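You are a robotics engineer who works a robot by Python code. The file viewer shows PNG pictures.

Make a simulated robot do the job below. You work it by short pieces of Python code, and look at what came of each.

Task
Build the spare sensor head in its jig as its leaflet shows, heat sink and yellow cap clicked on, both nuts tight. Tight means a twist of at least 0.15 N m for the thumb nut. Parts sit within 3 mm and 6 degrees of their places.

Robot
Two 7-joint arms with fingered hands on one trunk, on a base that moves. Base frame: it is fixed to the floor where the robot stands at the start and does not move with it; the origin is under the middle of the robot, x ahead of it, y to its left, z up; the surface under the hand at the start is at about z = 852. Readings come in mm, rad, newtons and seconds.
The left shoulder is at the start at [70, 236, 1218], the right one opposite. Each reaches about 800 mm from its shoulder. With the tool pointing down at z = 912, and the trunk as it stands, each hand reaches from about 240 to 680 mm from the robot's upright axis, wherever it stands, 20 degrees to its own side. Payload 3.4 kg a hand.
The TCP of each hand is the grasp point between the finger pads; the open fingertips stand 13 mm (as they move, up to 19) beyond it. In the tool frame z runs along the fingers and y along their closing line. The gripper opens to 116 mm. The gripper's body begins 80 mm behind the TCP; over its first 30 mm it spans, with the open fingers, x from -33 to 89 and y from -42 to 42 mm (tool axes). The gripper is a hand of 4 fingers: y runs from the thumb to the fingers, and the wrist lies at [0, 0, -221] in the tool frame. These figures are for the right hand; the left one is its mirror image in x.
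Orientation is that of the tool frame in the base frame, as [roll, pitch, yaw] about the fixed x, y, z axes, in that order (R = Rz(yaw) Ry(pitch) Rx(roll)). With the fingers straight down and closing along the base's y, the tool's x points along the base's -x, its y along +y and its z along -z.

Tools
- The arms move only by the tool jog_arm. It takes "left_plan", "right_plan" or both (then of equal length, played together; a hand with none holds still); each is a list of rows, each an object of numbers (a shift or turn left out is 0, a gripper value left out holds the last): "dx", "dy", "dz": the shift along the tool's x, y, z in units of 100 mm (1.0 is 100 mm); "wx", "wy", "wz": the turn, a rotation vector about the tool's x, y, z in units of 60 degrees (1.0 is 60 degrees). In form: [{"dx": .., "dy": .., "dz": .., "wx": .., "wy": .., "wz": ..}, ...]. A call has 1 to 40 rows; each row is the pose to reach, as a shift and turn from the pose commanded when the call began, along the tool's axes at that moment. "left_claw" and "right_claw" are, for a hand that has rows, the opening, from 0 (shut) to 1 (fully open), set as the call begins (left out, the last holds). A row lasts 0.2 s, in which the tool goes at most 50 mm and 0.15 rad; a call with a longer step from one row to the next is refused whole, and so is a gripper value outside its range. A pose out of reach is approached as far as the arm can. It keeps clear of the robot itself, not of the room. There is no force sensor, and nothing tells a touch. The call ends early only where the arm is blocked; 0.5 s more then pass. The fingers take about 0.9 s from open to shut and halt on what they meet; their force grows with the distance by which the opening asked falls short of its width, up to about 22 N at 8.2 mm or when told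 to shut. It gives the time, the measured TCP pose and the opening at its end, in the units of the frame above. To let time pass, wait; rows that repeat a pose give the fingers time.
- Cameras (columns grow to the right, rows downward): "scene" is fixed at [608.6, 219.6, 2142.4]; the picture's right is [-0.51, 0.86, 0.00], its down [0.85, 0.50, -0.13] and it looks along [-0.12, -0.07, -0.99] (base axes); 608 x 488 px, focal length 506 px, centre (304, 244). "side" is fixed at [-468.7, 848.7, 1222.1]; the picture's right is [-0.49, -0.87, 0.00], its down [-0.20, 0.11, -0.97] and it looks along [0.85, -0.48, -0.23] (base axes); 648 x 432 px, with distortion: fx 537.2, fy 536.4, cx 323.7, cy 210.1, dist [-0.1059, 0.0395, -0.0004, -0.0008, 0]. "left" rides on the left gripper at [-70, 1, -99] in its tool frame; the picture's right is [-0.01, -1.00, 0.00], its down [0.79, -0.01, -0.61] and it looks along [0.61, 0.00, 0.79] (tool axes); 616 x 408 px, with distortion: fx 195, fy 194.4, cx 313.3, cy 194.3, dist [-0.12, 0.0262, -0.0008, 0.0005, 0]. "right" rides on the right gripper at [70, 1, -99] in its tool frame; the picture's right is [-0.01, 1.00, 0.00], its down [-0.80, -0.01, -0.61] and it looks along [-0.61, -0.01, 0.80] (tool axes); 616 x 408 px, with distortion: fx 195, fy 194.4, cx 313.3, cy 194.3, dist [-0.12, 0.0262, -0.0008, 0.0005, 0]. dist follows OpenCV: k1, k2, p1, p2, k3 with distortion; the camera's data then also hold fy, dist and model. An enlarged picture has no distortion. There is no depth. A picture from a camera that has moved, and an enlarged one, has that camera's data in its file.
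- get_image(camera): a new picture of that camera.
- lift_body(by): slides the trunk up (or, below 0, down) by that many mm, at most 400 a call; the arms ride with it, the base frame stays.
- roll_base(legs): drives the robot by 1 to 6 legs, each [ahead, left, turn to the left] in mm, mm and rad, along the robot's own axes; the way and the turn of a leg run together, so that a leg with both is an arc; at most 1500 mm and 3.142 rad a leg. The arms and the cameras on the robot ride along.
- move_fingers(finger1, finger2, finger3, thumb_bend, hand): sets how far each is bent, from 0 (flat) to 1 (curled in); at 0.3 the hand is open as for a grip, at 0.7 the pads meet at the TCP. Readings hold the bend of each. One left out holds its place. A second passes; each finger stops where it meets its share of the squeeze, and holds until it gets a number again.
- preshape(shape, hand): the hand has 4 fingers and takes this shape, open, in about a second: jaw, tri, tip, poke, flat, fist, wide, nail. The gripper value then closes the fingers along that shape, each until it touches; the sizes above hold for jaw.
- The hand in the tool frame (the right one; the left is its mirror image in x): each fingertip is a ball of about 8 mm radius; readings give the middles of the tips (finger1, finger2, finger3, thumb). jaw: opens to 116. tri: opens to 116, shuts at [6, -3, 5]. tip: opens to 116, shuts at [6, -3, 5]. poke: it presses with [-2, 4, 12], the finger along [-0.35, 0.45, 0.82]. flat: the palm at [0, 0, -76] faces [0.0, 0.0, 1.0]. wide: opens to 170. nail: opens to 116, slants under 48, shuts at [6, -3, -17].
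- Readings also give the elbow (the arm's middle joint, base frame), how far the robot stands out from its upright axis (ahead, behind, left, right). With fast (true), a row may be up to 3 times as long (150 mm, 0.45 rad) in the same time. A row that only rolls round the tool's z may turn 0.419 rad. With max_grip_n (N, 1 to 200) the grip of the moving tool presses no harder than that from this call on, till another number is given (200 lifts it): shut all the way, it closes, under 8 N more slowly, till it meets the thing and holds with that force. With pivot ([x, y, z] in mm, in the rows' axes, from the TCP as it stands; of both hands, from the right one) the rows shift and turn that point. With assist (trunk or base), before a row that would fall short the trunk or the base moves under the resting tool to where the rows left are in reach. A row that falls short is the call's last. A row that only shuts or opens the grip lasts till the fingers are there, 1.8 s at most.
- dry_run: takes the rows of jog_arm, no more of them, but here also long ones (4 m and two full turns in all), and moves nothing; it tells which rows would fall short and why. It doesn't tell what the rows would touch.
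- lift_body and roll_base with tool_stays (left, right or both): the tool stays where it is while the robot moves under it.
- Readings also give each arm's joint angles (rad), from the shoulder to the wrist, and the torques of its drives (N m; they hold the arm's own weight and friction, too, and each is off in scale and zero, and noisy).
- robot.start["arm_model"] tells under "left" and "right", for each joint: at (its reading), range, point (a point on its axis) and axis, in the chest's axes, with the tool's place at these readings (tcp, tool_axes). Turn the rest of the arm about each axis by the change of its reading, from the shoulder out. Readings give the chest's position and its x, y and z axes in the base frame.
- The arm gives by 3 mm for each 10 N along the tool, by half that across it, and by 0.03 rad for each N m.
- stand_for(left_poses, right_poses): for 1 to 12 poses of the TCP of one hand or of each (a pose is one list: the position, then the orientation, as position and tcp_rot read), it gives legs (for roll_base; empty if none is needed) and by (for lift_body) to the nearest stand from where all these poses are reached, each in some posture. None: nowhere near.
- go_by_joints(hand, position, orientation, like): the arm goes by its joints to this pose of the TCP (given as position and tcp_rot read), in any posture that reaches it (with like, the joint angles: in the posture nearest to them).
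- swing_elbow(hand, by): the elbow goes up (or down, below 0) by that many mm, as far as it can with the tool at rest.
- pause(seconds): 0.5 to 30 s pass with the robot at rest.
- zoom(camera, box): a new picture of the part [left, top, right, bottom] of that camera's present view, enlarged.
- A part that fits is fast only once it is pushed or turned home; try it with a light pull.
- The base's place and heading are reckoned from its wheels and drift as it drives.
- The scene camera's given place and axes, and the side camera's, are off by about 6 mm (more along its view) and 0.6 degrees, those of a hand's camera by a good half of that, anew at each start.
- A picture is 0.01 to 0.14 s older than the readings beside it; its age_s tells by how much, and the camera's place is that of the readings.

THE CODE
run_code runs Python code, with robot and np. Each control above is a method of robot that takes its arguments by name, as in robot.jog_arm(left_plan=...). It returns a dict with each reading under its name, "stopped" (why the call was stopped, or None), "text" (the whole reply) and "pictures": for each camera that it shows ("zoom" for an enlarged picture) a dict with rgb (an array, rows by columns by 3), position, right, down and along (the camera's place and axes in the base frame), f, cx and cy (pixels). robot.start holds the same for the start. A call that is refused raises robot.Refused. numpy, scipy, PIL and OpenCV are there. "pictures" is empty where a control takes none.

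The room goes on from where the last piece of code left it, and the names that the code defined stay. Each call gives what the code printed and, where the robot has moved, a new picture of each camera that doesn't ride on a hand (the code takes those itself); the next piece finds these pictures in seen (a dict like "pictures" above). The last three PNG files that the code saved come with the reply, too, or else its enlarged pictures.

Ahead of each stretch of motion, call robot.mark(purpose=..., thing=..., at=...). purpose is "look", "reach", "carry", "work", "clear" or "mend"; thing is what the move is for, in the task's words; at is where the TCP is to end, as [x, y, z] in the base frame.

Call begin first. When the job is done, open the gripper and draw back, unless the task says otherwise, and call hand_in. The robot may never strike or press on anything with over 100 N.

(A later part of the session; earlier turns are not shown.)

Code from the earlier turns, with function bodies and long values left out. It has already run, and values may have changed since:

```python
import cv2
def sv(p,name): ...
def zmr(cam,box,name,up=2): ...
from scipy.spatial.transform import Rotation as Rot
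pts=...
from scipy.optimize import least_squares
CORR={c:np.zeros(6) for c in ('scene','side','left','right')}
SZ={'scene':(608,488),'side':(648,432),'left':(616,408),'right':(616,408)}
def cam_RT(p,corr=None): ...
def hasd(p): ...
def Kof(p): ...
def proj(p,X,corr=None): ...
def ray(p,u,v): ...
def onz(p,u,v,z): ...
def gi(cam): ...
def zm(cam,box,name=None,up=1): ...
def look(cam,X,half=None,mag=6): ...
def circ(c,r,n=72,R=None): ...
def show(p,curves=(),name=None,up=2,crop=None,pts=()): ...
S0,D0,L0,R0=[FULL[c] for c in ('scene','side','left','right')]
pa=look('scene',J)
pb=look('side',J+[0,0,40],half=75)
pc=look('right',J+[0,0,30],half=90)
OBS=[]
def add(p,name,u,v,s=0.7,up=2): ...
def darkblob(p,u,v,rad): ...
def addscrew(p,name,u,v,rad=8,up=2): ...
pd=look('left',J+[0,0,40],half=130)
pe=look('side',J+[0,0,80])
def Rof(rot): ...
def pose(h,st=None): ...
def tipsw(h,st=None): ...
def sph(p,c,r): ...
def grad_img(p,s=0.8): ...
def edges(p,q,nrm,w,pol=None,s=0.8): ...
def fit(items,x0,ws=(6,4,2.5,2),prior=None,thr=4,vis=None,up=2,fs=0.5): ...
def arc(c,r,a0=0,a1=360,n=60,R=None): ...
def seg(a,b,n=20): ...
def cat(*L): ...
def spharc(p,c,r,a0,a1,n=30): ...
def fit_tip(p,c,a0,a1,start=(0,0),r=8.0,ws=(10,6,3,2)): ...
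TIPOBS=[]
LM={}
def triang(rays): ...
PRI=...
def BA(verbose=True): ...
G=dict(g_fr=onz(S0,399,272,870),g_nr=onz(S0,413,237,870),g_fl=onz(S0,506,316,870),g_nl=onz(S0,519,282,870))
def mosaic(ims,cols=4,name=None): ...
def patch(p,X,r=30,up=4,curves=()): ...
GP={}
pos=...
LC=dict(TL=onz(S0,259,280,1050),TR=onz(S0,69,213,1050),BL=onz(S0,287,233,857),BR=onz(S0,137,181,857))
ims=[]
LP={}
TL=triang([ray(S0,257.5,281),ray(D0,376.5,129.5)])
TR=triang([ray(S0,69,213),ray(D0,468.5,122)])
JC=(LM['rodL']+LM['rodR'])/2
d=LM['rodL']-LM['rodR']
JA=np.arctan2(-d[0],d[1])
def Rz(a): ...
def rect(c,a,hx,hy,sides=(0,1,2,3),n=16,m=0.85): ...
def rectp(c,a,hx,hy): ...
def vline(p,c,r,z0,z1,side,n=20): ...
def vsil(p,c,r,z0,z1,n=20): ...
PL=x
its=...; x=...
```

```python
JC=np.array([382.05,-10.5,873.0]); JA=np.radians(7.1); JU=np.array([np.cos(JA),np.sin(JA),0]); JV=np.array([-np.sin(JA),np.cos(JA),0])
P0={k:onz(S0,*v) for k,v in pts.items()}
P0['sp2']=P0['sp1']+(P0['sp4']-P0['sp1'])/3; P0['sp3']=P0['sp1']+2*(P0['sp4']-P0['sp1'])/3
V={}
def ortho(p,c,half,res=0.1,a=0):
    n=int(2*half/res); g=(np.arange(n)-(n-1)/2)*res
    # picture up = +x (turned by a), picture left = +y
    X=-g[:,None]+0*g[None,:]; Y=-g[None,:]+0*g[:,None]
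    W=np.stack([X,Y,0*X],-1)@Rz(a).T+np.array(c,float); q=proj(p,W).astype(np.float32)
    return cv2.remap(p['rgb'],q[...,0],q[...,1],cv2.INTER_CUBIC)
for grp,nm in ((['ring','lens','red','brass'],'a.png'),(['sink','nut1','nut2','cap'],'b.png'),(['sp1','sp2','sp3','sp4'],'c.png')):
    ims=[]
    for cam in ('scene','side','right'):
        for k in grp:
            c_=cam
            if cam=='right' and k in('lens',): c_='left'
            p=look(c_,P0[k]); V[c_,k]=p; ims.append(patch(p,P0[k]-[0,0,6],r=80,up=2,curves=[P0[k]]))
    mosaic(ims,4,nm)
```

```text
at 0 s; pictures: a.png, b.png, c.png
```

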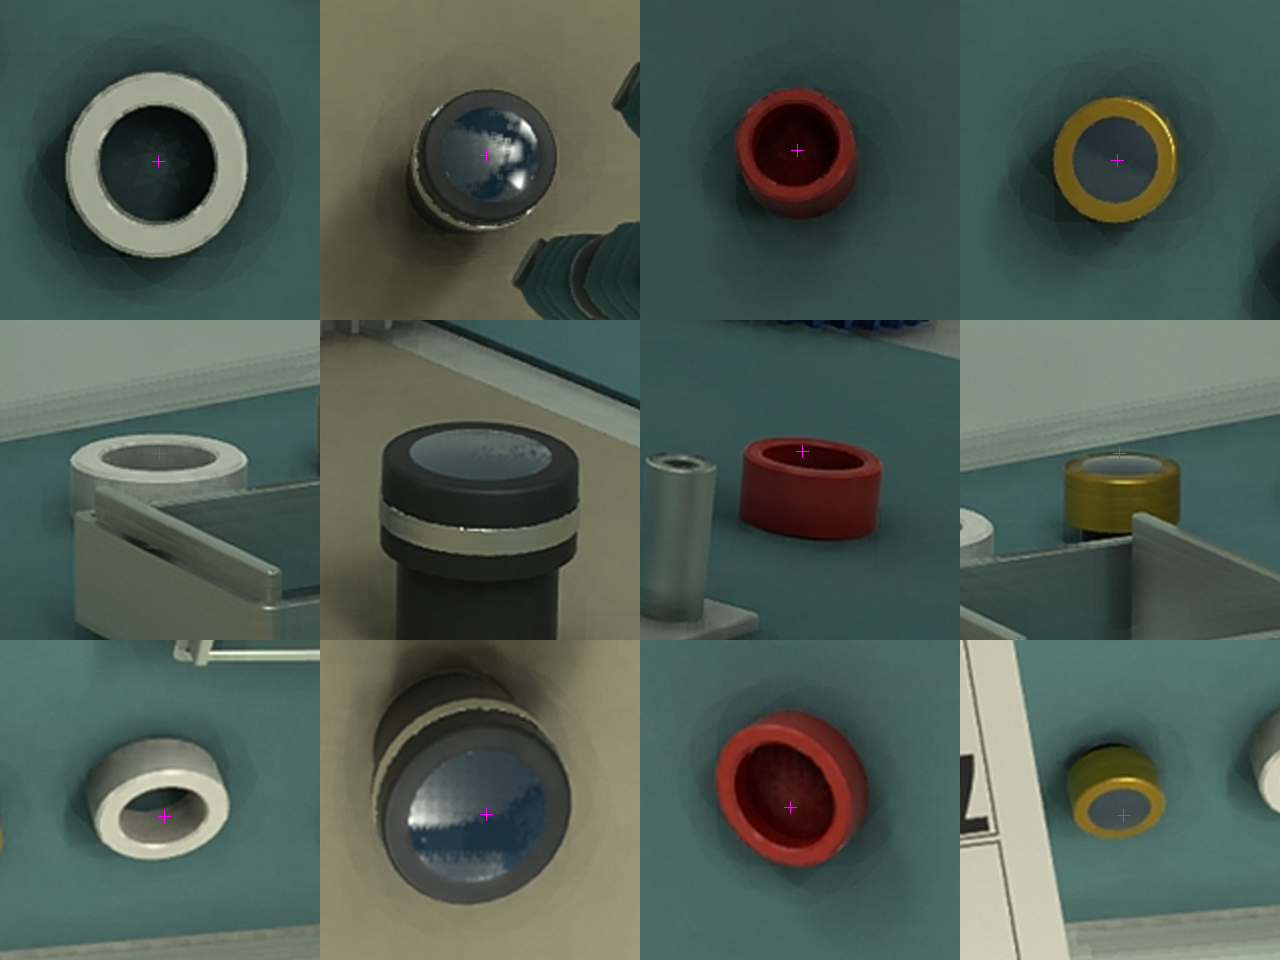

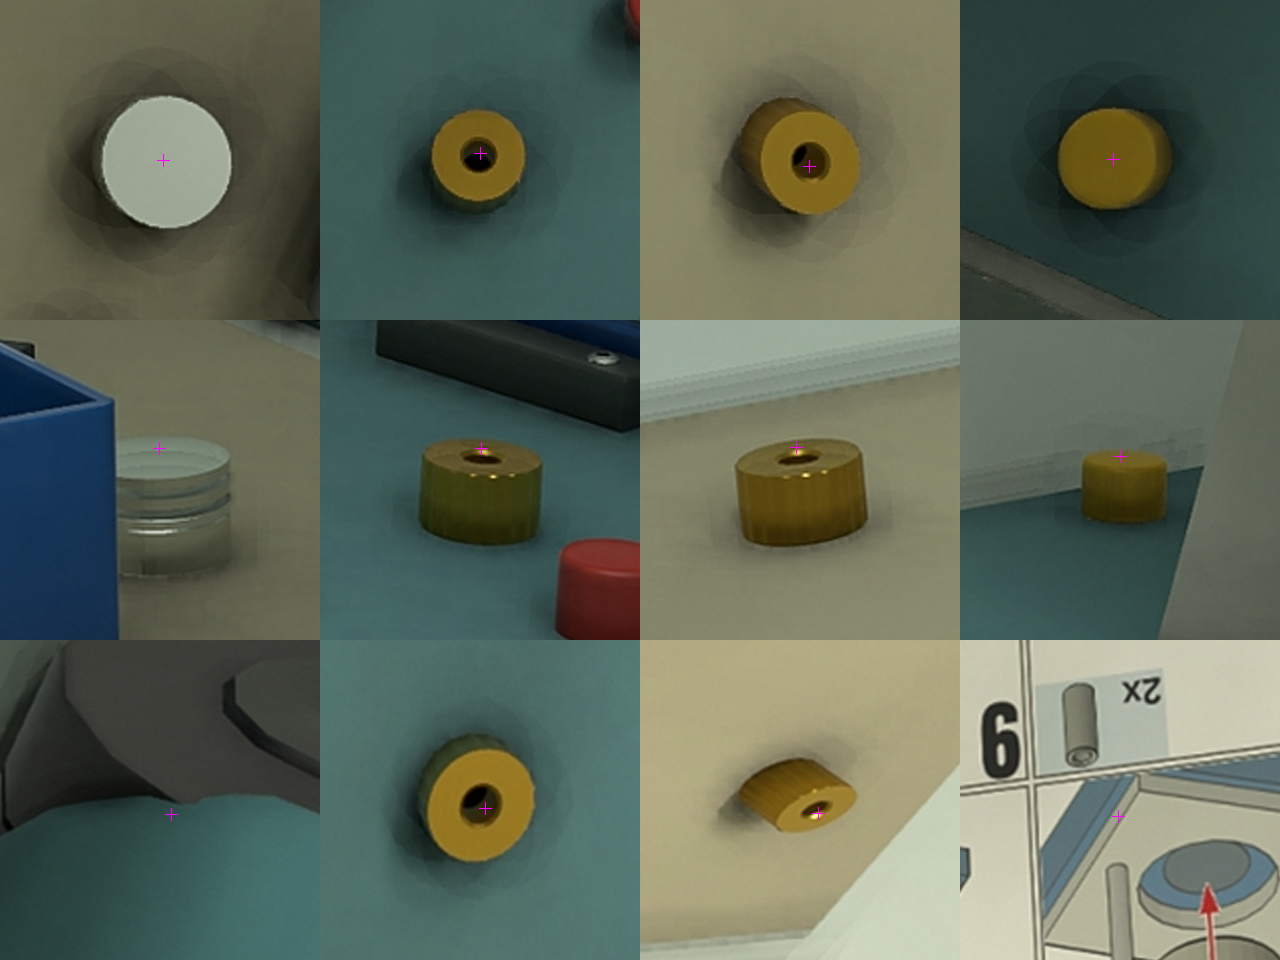

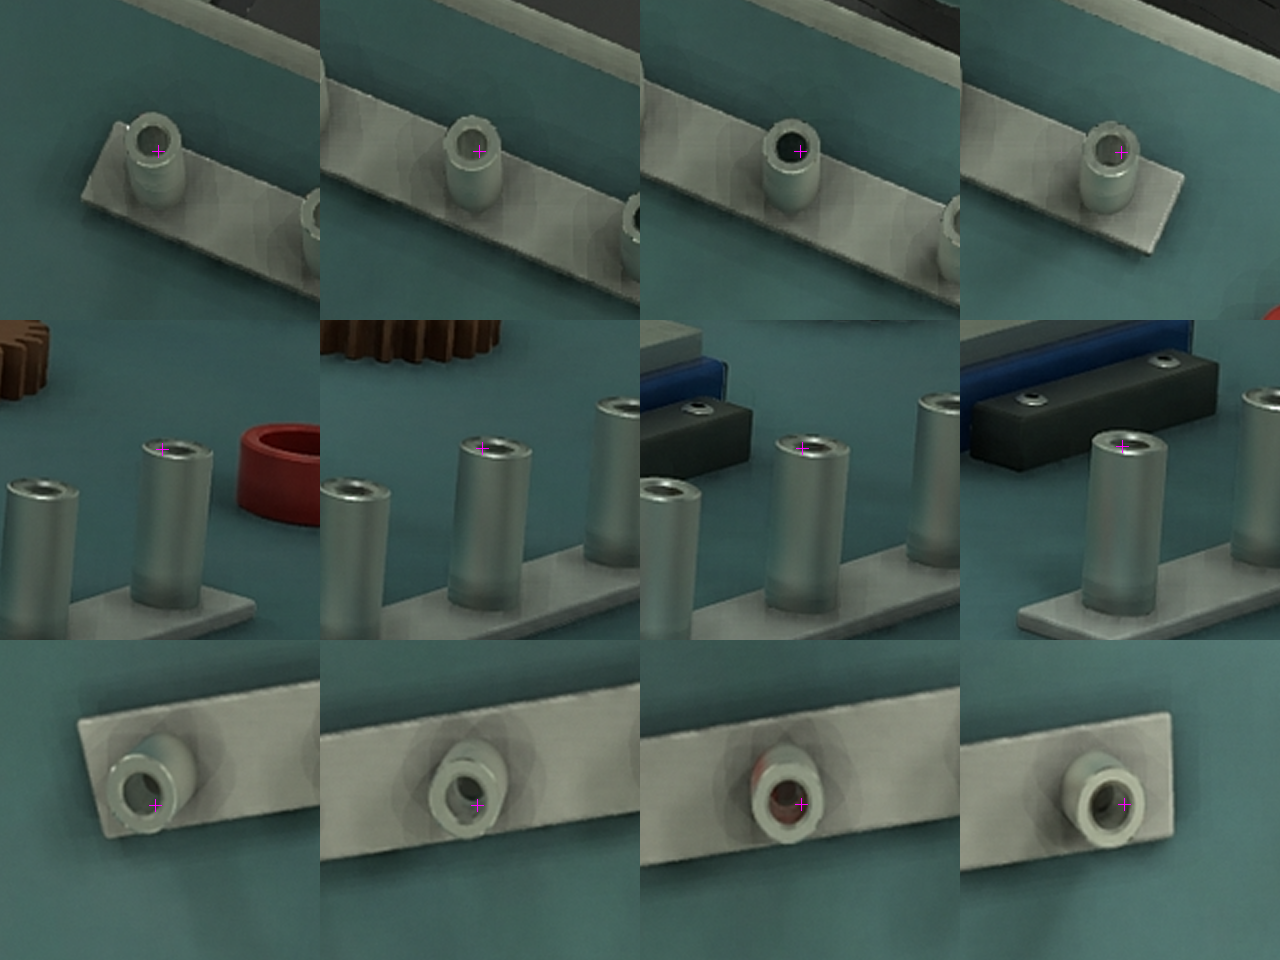

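```python
def cyl_curves(p,c,r,zt,zb,top=True,bot=True,sil=True,ch=0.0,n=40):
    R,o=cam_RT(p); a=np.degrees(np.arctan2(o[1]-c[1],o[0]-c[0])); L=[]
    if top: L.append(arc([c[0],c[1],zt-ch*0.4],r-ch*0.4,a+95,a+265,n))
    if bot: L.append(arc([c[0],c[1],zb],r,a-80,a+80,n))
    if sil: L.append(vsil(p,c,r,zb+1.5,zt-1.5,8))
    return cat(*L)
init=dict(ring=(865,18.5,852.5),lens=(884,14,852),red=(864,13,852.5),brass=(869,13,857),sink=(870,14,852),nut1=(864,10,852.5),nut2=(864,10,852),cap=(865,11,852.5),sp1=(884,6,855.5),sp2=(884,6,855.5),sp3=(884,6,855.5),sp4=(884,6,855.5))
cen={'ring':(157,164),'lens':(490,156),'red':(796,145),'brass':(1116,160),'sink':(166,162),'nut1':(479,155),'nut2':(810,162),'cap':(1108,158),'sp1':(154,139),'sp2':(472,143),'sp3':(792,146),'sp4':(1110,150)}
PART={};ims=[]
for k,(zt,r,zb) in init.items():
    p=V['scene',k]; u,v=proj(p,P0[k]-[0,0,6]); c=onz(p,u+(cen[k][0]%320-160)/2,v+(cen[k][1]-160)/2,zt)
    ps=[V['scene',k],V['side',k]]+([V['left',k]] if k=='lens' else [V['right',k]] if k not in('sink','cap') else [])
    its=[(p,lambda x,p=p:cyl_curves(p,x[:2],x[3],x[2],x[4],bot=(k!='lens') and not(p['cam']=='side' and k in('ring',)),ch=0.5) if k!='lens' else cyl_curves(p,x[:2],x[3],x[2],x[2]-13,bot=False,ch=0.5)) for p in ps]
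    x=fit(its,[c[0],c[1],zt,r,zb],prior=[10,10,5,3,2],ws=(5,3,2,2)); PART[k]=x; print(k,x,fit.info)
    for p in ps[:3]:
        ims.append(patch(p,[x[0],x[1],x[2]-6],r=60,up=2,curves=[circ(x[:3],x[3]),circ([x[0],x[1],x[4]],x[3])]))
    if len(ps)==2: ims.append(ims[-1]*0)
mosaic(ims,6,'a.png');
```

```text
ring [702.04 206.25 865.01  19.05 852.45] [(96, 96, 0.28), (51, 56, 0.37), (88, 96, 0.22)]
lens [252.15 332.27 883.51  14.36 852.  ] [(56, 56, 0.28), (54, 56, 0.28), (55, 56, 0.38)]
red [ 307.51 -146.91  863.77   13.13  851.59] [(94, 96, 0.44), (74, 96, 0.51), (96, 96, 0.38)]
brass [710.02 147.08 868.98  12.88 857.17] [(80, 96, 0.37), (65, 96, 0.36), (96, 96, 0.26)]
sink [573.8  387.43 870.66  13.61 852.07] [(73, 96, 0.24), (50, 96, 0.42)]
nut1 [319.95  96.21 864.49  10.28 851.39] [(90, 96, 0.42), (96, 96, 0.24), (91, 96, 0.31)]
nut2 [632.93 729.77 864.78  10.18 851.6 ] [(87, 96, 0.39), (88, 96, 0.42), (90, 96, 0.68)]
cap [782.81 -63.94 864.66  10.5  851.18] [(96, 96, 0.25), (96, 96, 0.44)]
sp1 [272.74 -65.68 884.69   6.13 855.43] [(66, 96, 0.49), (76, 96, 0.31), (51, 96, 0.58)]
sp2 [267.64 -23.79 884.73   6.17 855.74] [(66, 96, 0.6), (77, 96, 0.41), (70, 96, 0.53)]
sp3 [262.45  18.03 884.96   6.21 855.7 ] [(73, 96, 0.44), (81, 96, 0.42), (74, 96, 0.46)]
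sp4 [257.24  59.73 885.63   6.01 855.52] [(79, 96, 0.52), (88, 96, 0.27), (80, 96, 0.52)]
at 0 s; pictures: a.png
```

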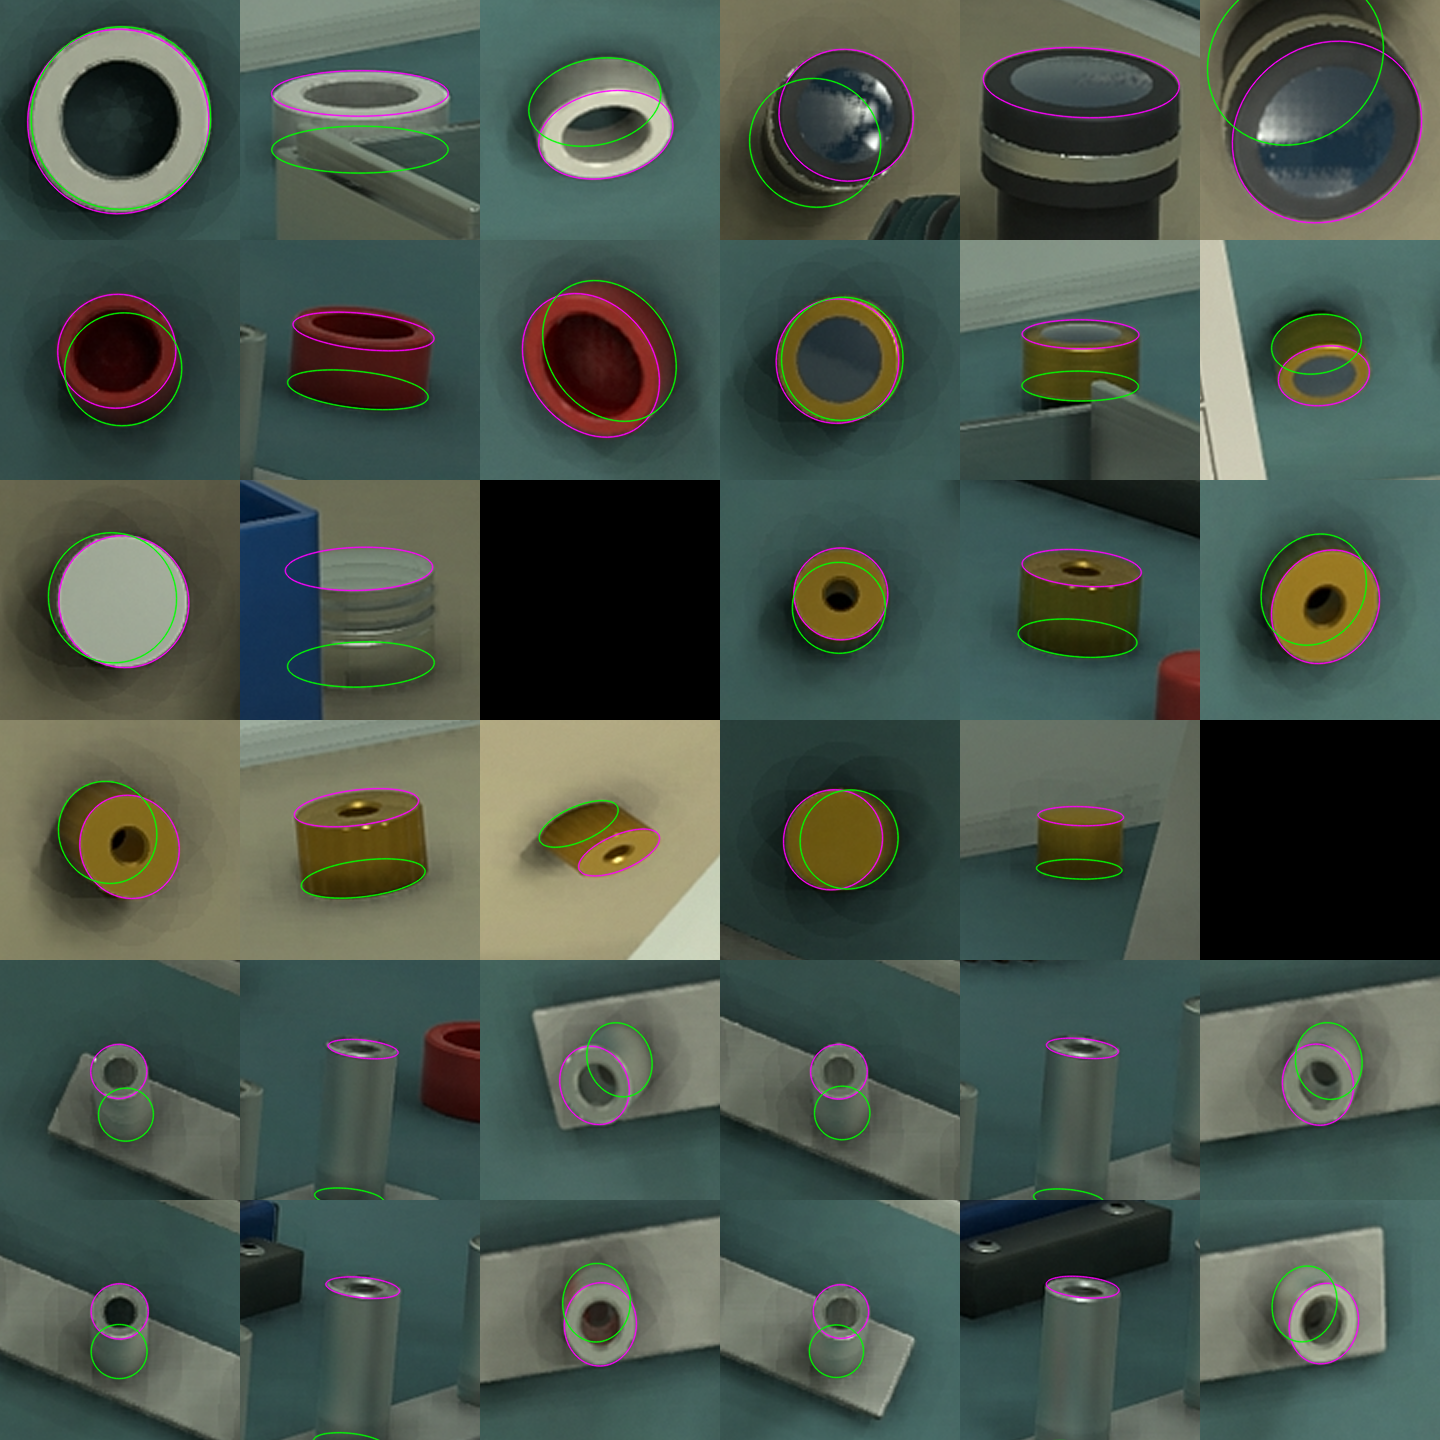

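```python
for grp,nm in ((['mount','pcb','plate'],'a.png'),(['tube','frame','lid'],'b.png')):
    ims=[]
    for k in grp:
        p=look('scene',P0[k]); V['scene',k]=p; ims.append(patch(p,P0[k],r=120,up=2))
    for k in grp:
        p=look('side',P0[k]-[0,0,15]); V['side',k]=p; ims.append(patch(p,P0[k]-[0,0,15],r=120*3//2,up=1) if 0 else cv2.resize(patch(p,P0[k]-[0,0,15],r=180,up=2),(480,480),interpolation=cv2.INTER_AREA))
    mosaic(ims,3,nm)
ims=[]
for k in ['mount','tube','frame','lid']:
    p=look('right',P0[k]); V['right',k]=p; ims.append(p['rgb'])
mosaic(ims,2,'c.png');
```

```text
at 0 s; pictures: a.png, b.png, c.png
```

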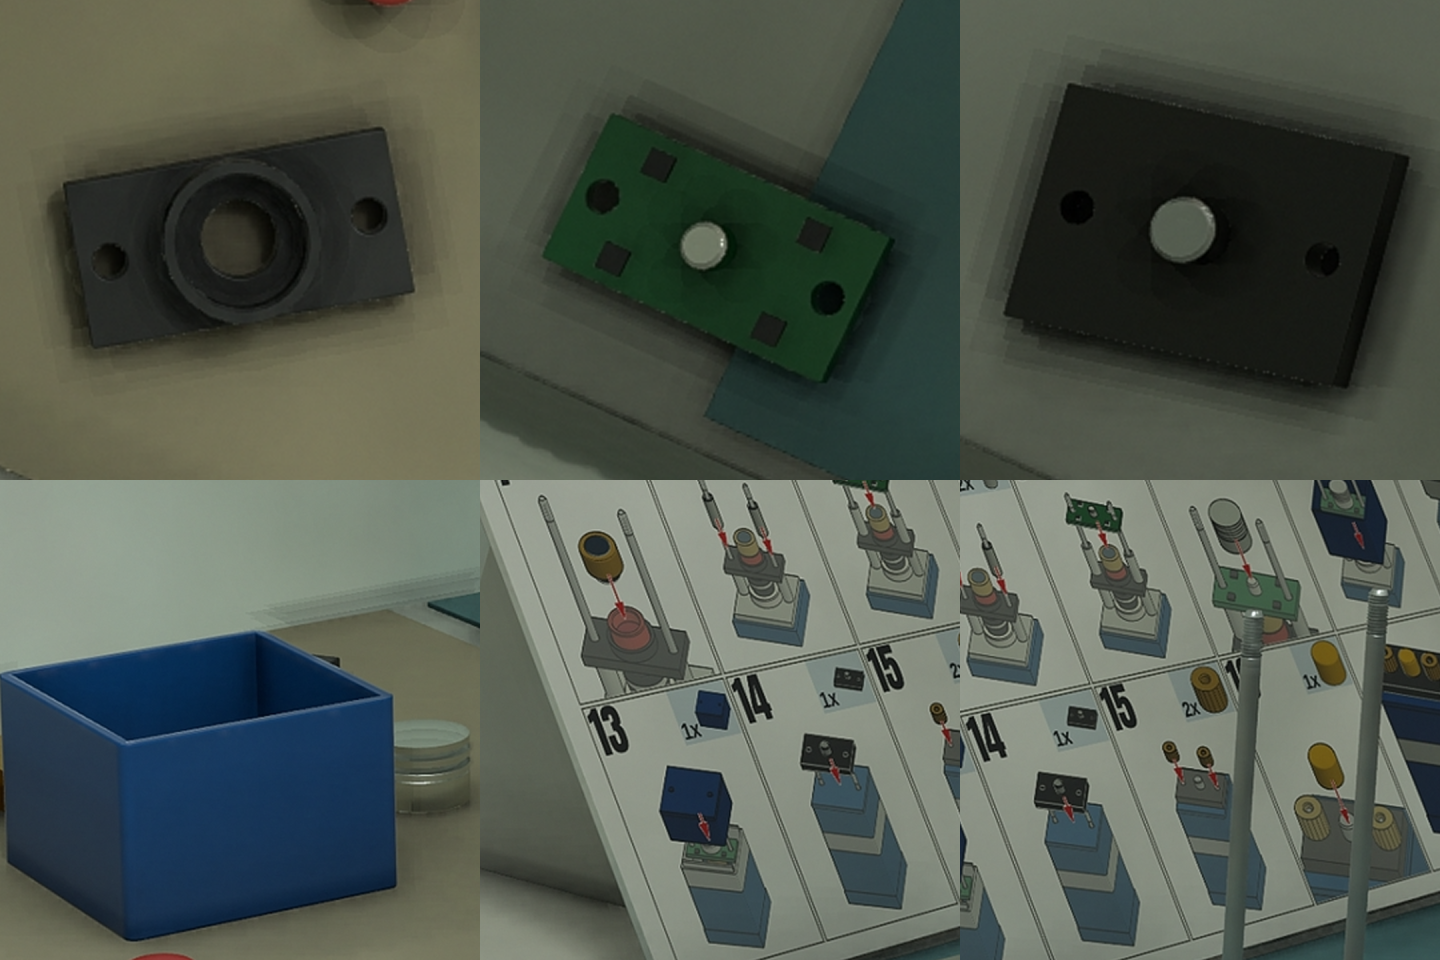

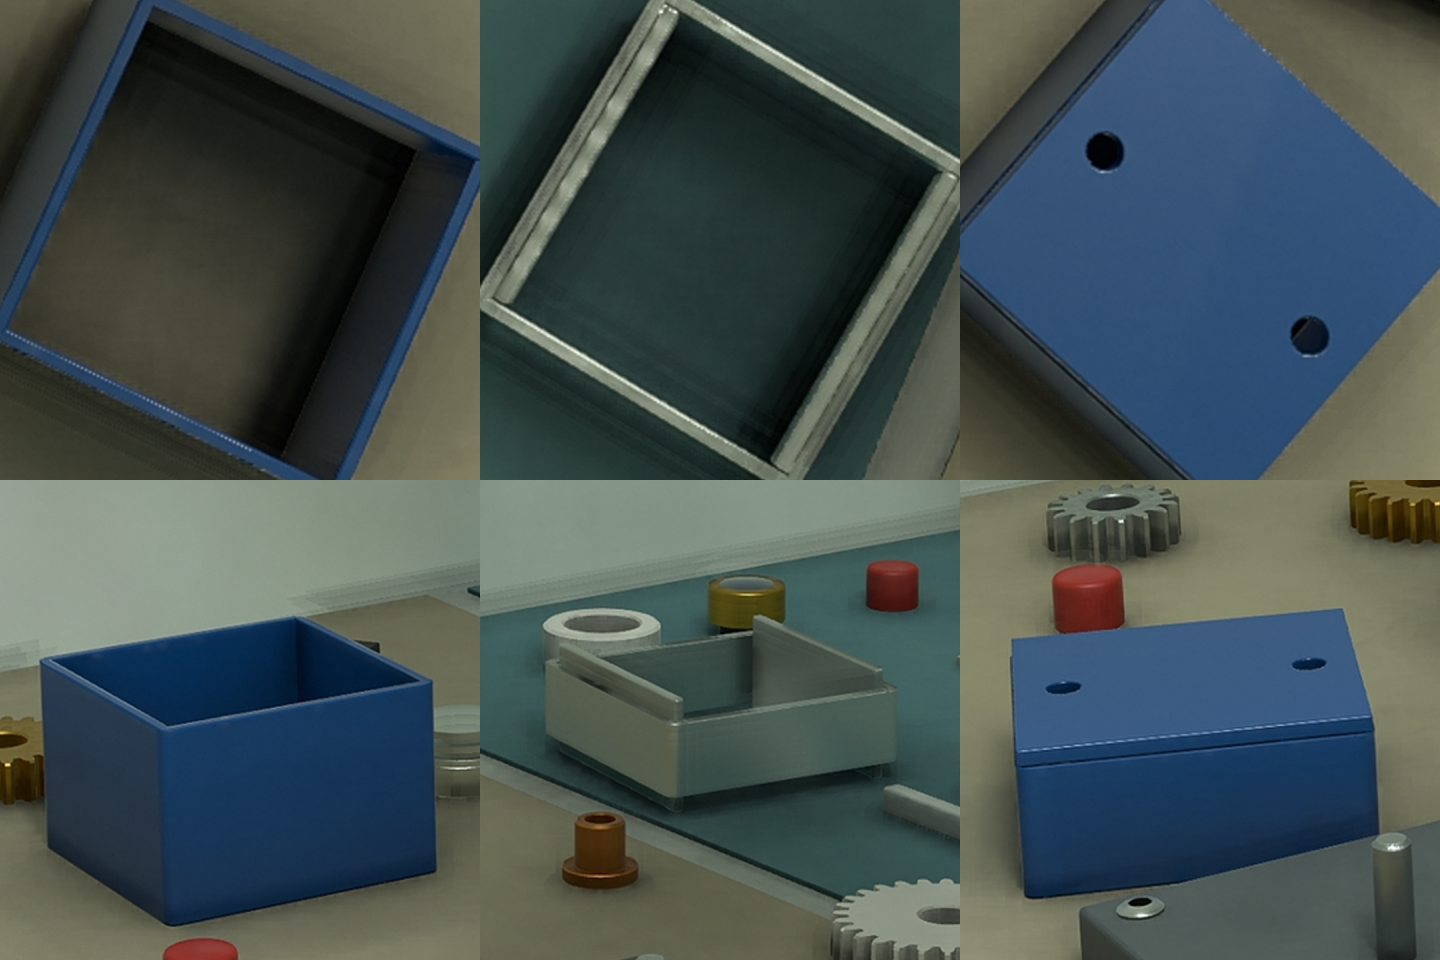

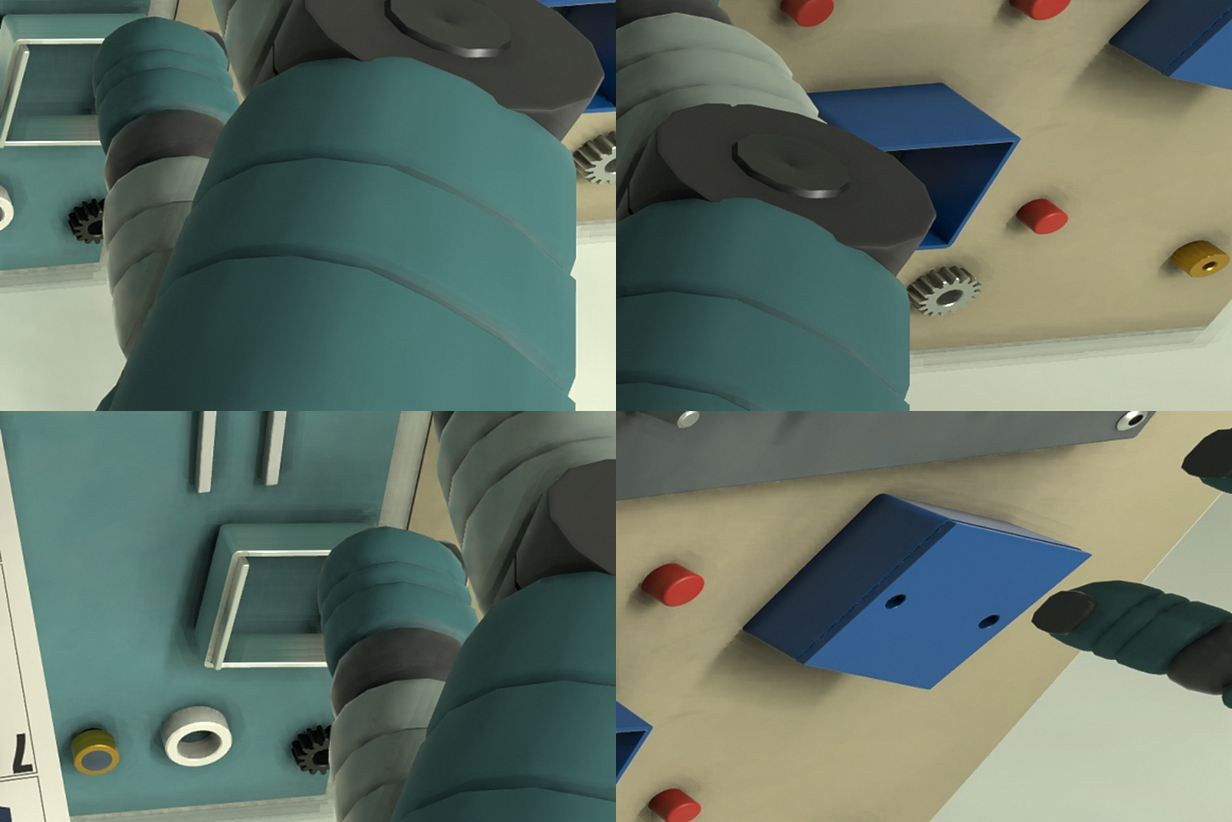

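```python
BLc,BRc=LC['BL'],LC['BR']
BLc=triang([ray(S0,287,232.7),ray(D0,419.5,245)]) if 0 else LC['BL']
e1=(LC['BR']-LC['BL']); W_=np.linalg.norm(e1); e1/=W_; e2=(TL-LC['BL']); e2-=e1*(e2@e1); H_=np.linalg.norm(e2); e2/=H_; print(W_,H_,e1,e2)
def leaf(cam,u0,u1,v0,v1,res=0.12):
    c=LC['BL']+e1*(u0+u1)/2+e2*(v0+v1)/2; p=look(cam,c)
    U,Vv=np.meshgrid(np.arange(u0,u1,res),np.arange(v1,v0,-res)); W=LC['BL']+U[...,None]*e1+Vv[...,None]*e2
    q=proj(p,W).astype(np.float32); return cv2.remap(p['rgb'],q[...,0],q[...,1],cv2.INTER_CUBIC)
def bright(im,g=0.7): return (255*(im/255.)**g).astype(np.uint8)
sv(bright(leaf('side',275,415,95,190)),'a.png')
sv(bright(leaf('right',5,145,10,100)),'b.png')
sv(bright(leaf('side',275,415,10,100)),'c.png')
```

```text
419.3467717909256 299.87414908853316 [ 0.2  -0.98  0.  ] [0.49 0.1  0.87]
at 0 s; pictures: a.png, b.png, c.png
```

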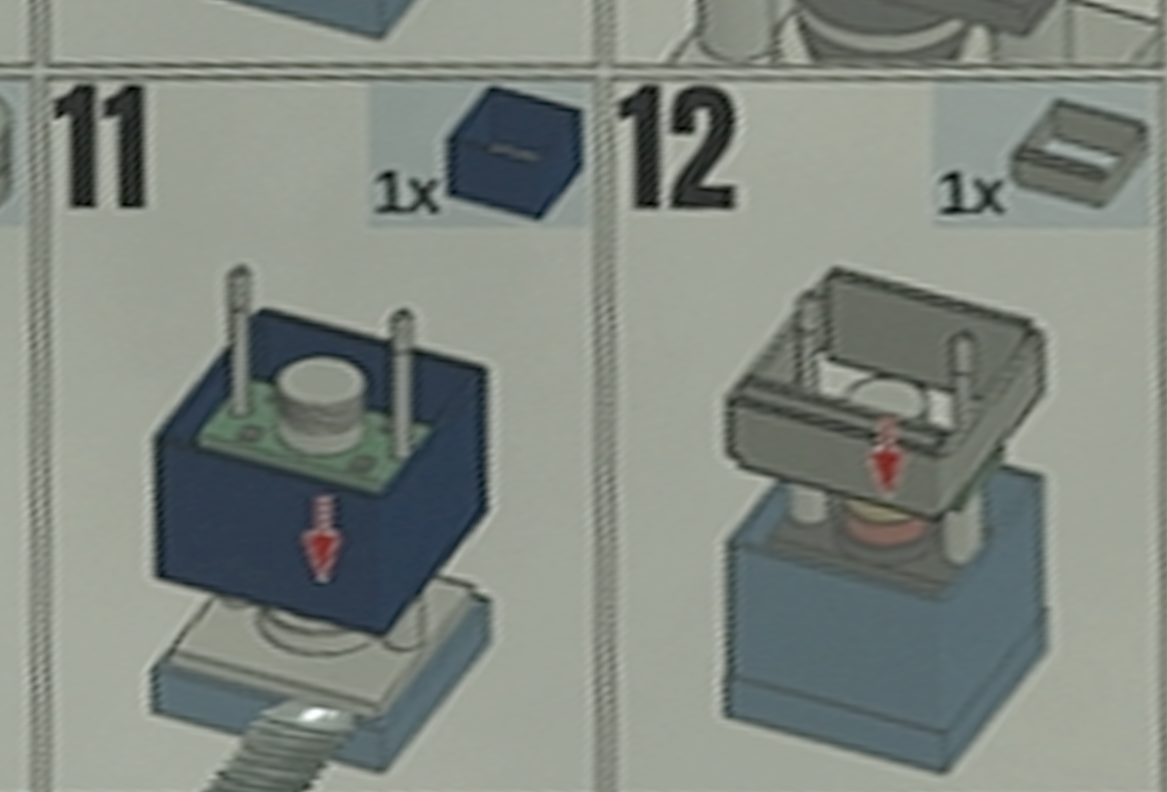

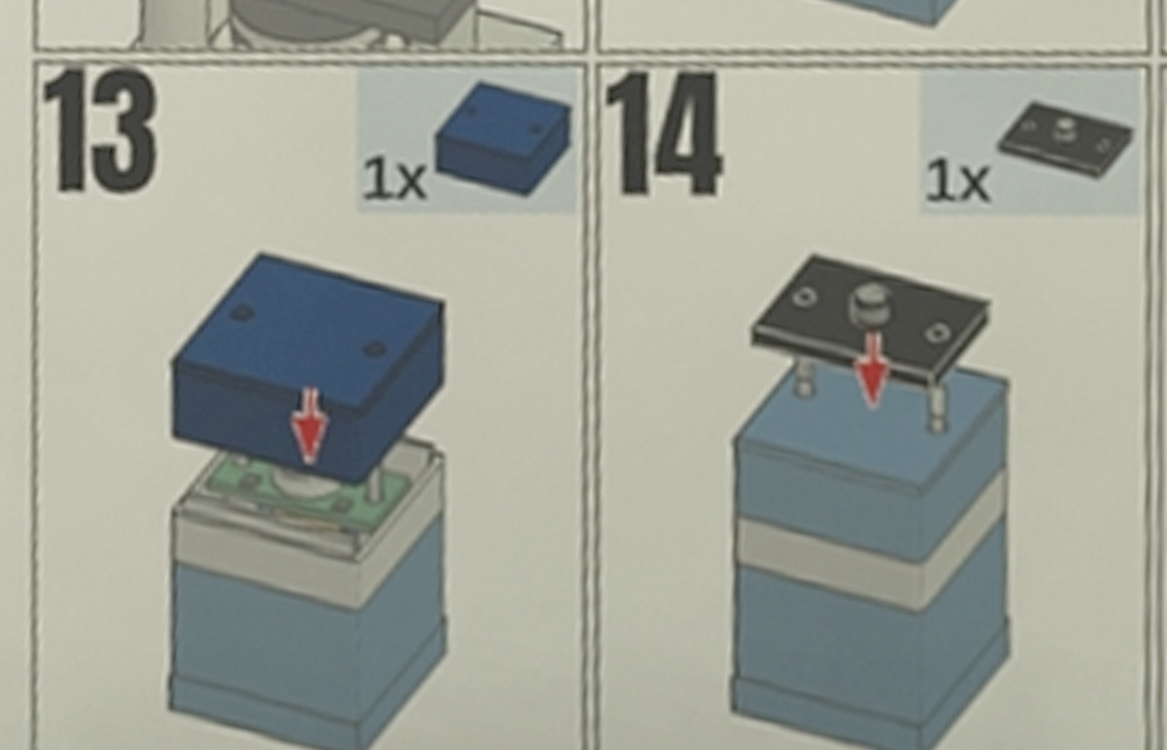

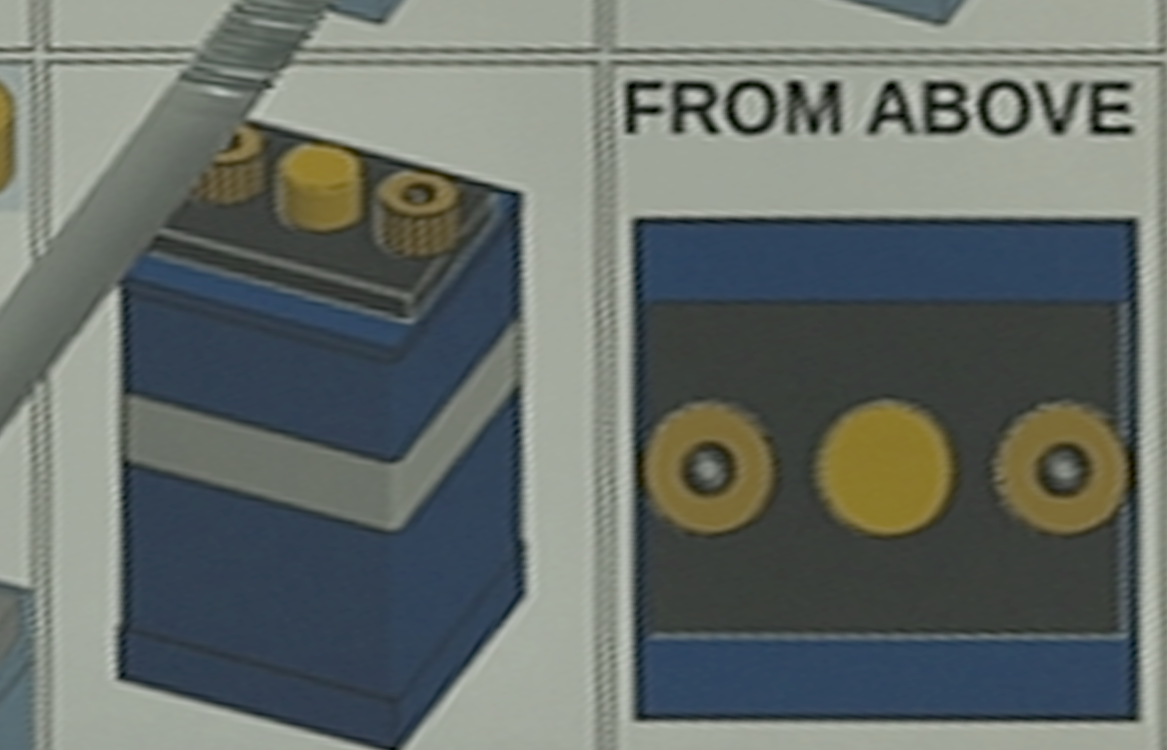

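```python
def frompatch(k,u,v,z,r=120,up=2):
    p=V['scene',k]; u0,v0=proj(p,P0[k]); return onz(p,u0+((u%480)-240)/2,v0+(v-240)/2,z)
def init_rect(k,corners,z):
    C=np.array([frompatch(k,u,v,z) for u,v in corners]); c=C.mean(0); d=(C[1]-C[0]+C[2]-C[3])/2; e=(C[2]-C[1]+C[3]-C[0])/2
    # long/first side d is the part's own y
    return np.array([c[0],c[1],z,np.arctan2(-d[0],d[1]),np.linalg.norm(e)/2,np.linalg.norm(d)/2])
def boxcurves(p,x,zb):
    R,o=cam_RT(p); L=[rect(x[:3],x[3],x[4],x[5])]; Rr=Rz(x[3]); ol=Rr.T@(o-np.array(x[:3]))
    vis=[ol[0]>x[4],ol[1]>x[5],ol[0]<-x[4],ol[1]<-x[5]]
    s=[i for i in range(4) if vis[i]]
    if p['cam']=='side' and s: L.append(rect([x[0],x[1],zb],x[3],x[4],x[5],sides=s))
    return cat(*L)
I=dict(mount=init_rect('mount',[(64,183),(383,127),(414,291),(93,348)],857),pcb=init_rect('pcb',[(612,115),(889,236),(823,382),(543,259)],857),plate=init_rect('plate',[(1069,83),(1396,153),(1336,385),(1004,315)],858),
 tube=init_rect('tube',[(142,-10),(487,150),(335,497),(-6,338)],904) , frame=init_rect('frame',[(665,-5),(965,167),(786,478),(479,303)],877),lid=init_rect('lid',[(1188,-22),(1468,235),(1226,514),(945,255)],885))
def fp(k,u,v,z,col):
    p=V['scene',k]; u0,v0=proj(p,P0[k]); return onz(p,u0+((u-480*col)-240)/2,v0+(v-240)/2,z)
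def ir(k,cs,z,col):
    C=np.array([fp(k,u,v,z,col) for u,v in cs]); c=C.mean(0); d=(C[1]-C[0]+C[2]-C[3])/2; e=(C[2]-C[1]+C[3]-C[0])/2
    return np.array([c[0],c[1],z,np.arctan2(-d[0],d[1]),np.linalg.norm(e)/2,np.linalg.norm(d)/2])
I['tube']=ir('tube',[(142,-10),(487,150),(335,497),(-6,338)],904,0);I['frame']=ir('frame',[(665,-5),(965,167),(786,478),(479,303)],877,1);I['lid']=ir('lid',[(1188,-22),(1468,235),(1226,514),(945,255)],885,2)
ims=[]
for k in ('mount','pcb','plate'):
    p=V['scene',k]
    def fn(x,k=k):
        c=[x[0],x[1],I[k][2]]; v=Rz(x[2])[:,1]
        return cat(rect(c,x[2],x[3],x[4]),arc(c+v*x[5],x[6],n=20),arc(c-v*x[5],x[6],n=20))
    x=fit([(p,fn)],[*I[k][:2],*I[k][3:],27.5,3.6],ws=(4,3,2),thr=2); print(k,x,np.degrees(x[2]),fit.info); PART[k]=np.array([x[0],x[1],I[k][2],x[2],x[3],x[4]])
    ims.append(patch(p,P0[k],r=120,up=2,curves=[rectp(PART[k][:3],*PART[k][3:])]))
mosaic(ims,3,'a.png'); ims=[]
for k in ('tube','frame','lid'):
    its=[(p,lambda x,p=p:boxcurves(p,x,x[6])) for p in (V['scene',k],V['side',k])]
    x=fit(its,[*I[k],857 if k=='frame' else 852],ws=(8,5,3,2),prior=[10,10,10,1,3,3,2]); print(k,x,np.degrees(x[3]),fit.info); PART[k]=x
    for p in (V['scene',k],V['side',k]): ims.append(show(p,[rectp(x[:3],*x[3:6]),rectp([x[0],x[1],x[6]],*x[3:6])],up=1))
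mosaic(ims,2,'b.png');
```

```text
mount [688.28 396.1    0.7   17.35  34.12  27.85   3.56] 40.34762825288082 [(94, 104, 0.39)]
pcb [ 796.66 -233.05    0.12   17.13   33.54   27.09    3.62] 6.821926291519903 [(104, 104, 0.29)]
plate [ 793.03 -363.7     0.32   25.96   36.93   27.54    3.65] 18.573242225469414 [(98, 104, 0.27)]
tube [544.9  463.81 903.73   0.09  37.85  37.69 850.52] 5.081030892531643 [(64, 64, 0.41), (68, 96, 0.49)]
frame [584.05 229.91 880.44  -0.    37.56  39.18 857.32] -0.10734864975090373 [(64, 64, 0.12), (60, 96, 0.35)]
Traceback (most recent call last):
  File "code21", line 33, in <module>
    x=fit(its,[*I[k],857 if k=='frame' else 852],ws=(8,5,3,2),prior=[10,10,10,1,3,3,2]); print(k,x,np.degrees(x[3]),fit.info); PART[k]=x
  File "code13", line 43, in fit
    sol=least_squares(res,x,loss='cauchy',f_scale=max(fs,w/5),x_scale='jac'); x=sol.x
  File "code13", line 40, in res
    r=[((proj(p,fn(x)[0])-e)*n).sum(1)*wt for p,fn,e,n,wt in data]
         ~~~~~~~~~~~~~~~~^~
ValueError: operands could not be broadcast together with shapes (96,2) (80,2)
at 0 s; pictures: a.png
```

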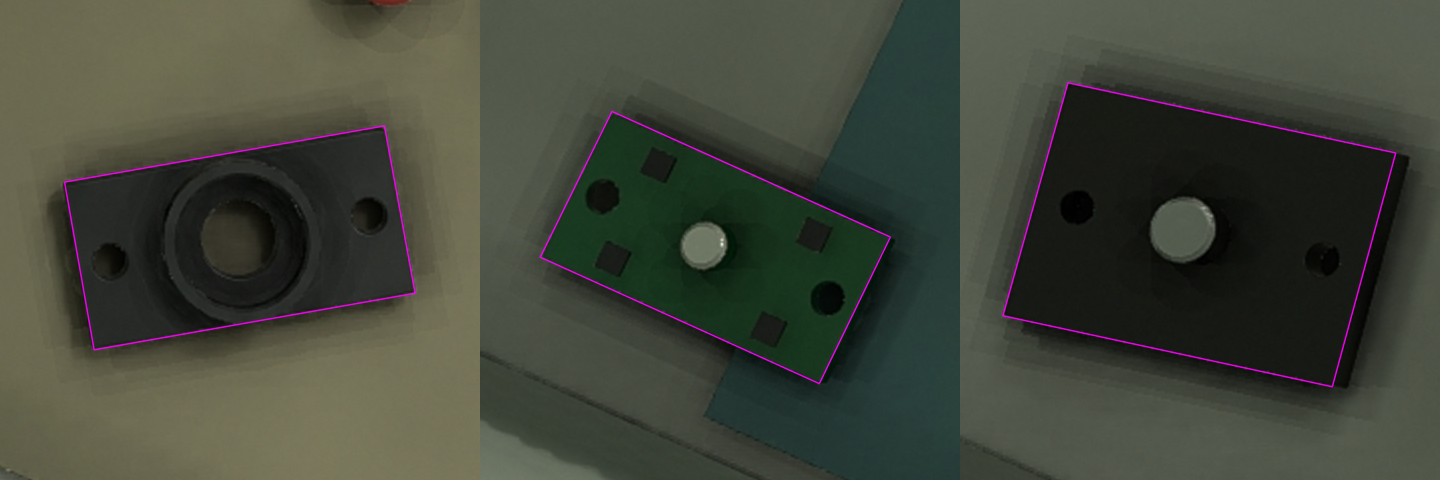

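```python
k='lid'
its=[(V['scene',k],lambda x:rect(x[:3],x[3],x[4],x[5])),(V['side',k],lambda x:rect(x[:3],x[3],x[4],x[5]))]
x=fit(its,I[k],ws=(8,5,3,2),prior=[10,10,10,1,3,3]); print(k,x,np.degrees(x[3]),fit.info); PART[k]=np.r_[x,852]
q1=zm('side',[400,170,648,432]); sv(bright(show(q1)),'a.png')
q2=zm('right',[130,0,480,110]); sv(bright(show(q2)),'b.png')
q3=zm('scene',[0,0,300,200]); sv(bright(show(q3)),'c.png')
```

```text
lid [447.82 619.17 886.13  -0.22  38.79  38.69] -12.370752197325379 [(56, 64, 0.41), (64, 64, 0.38)]
at 0 s; pictures: a.png, b.png, c.png
```

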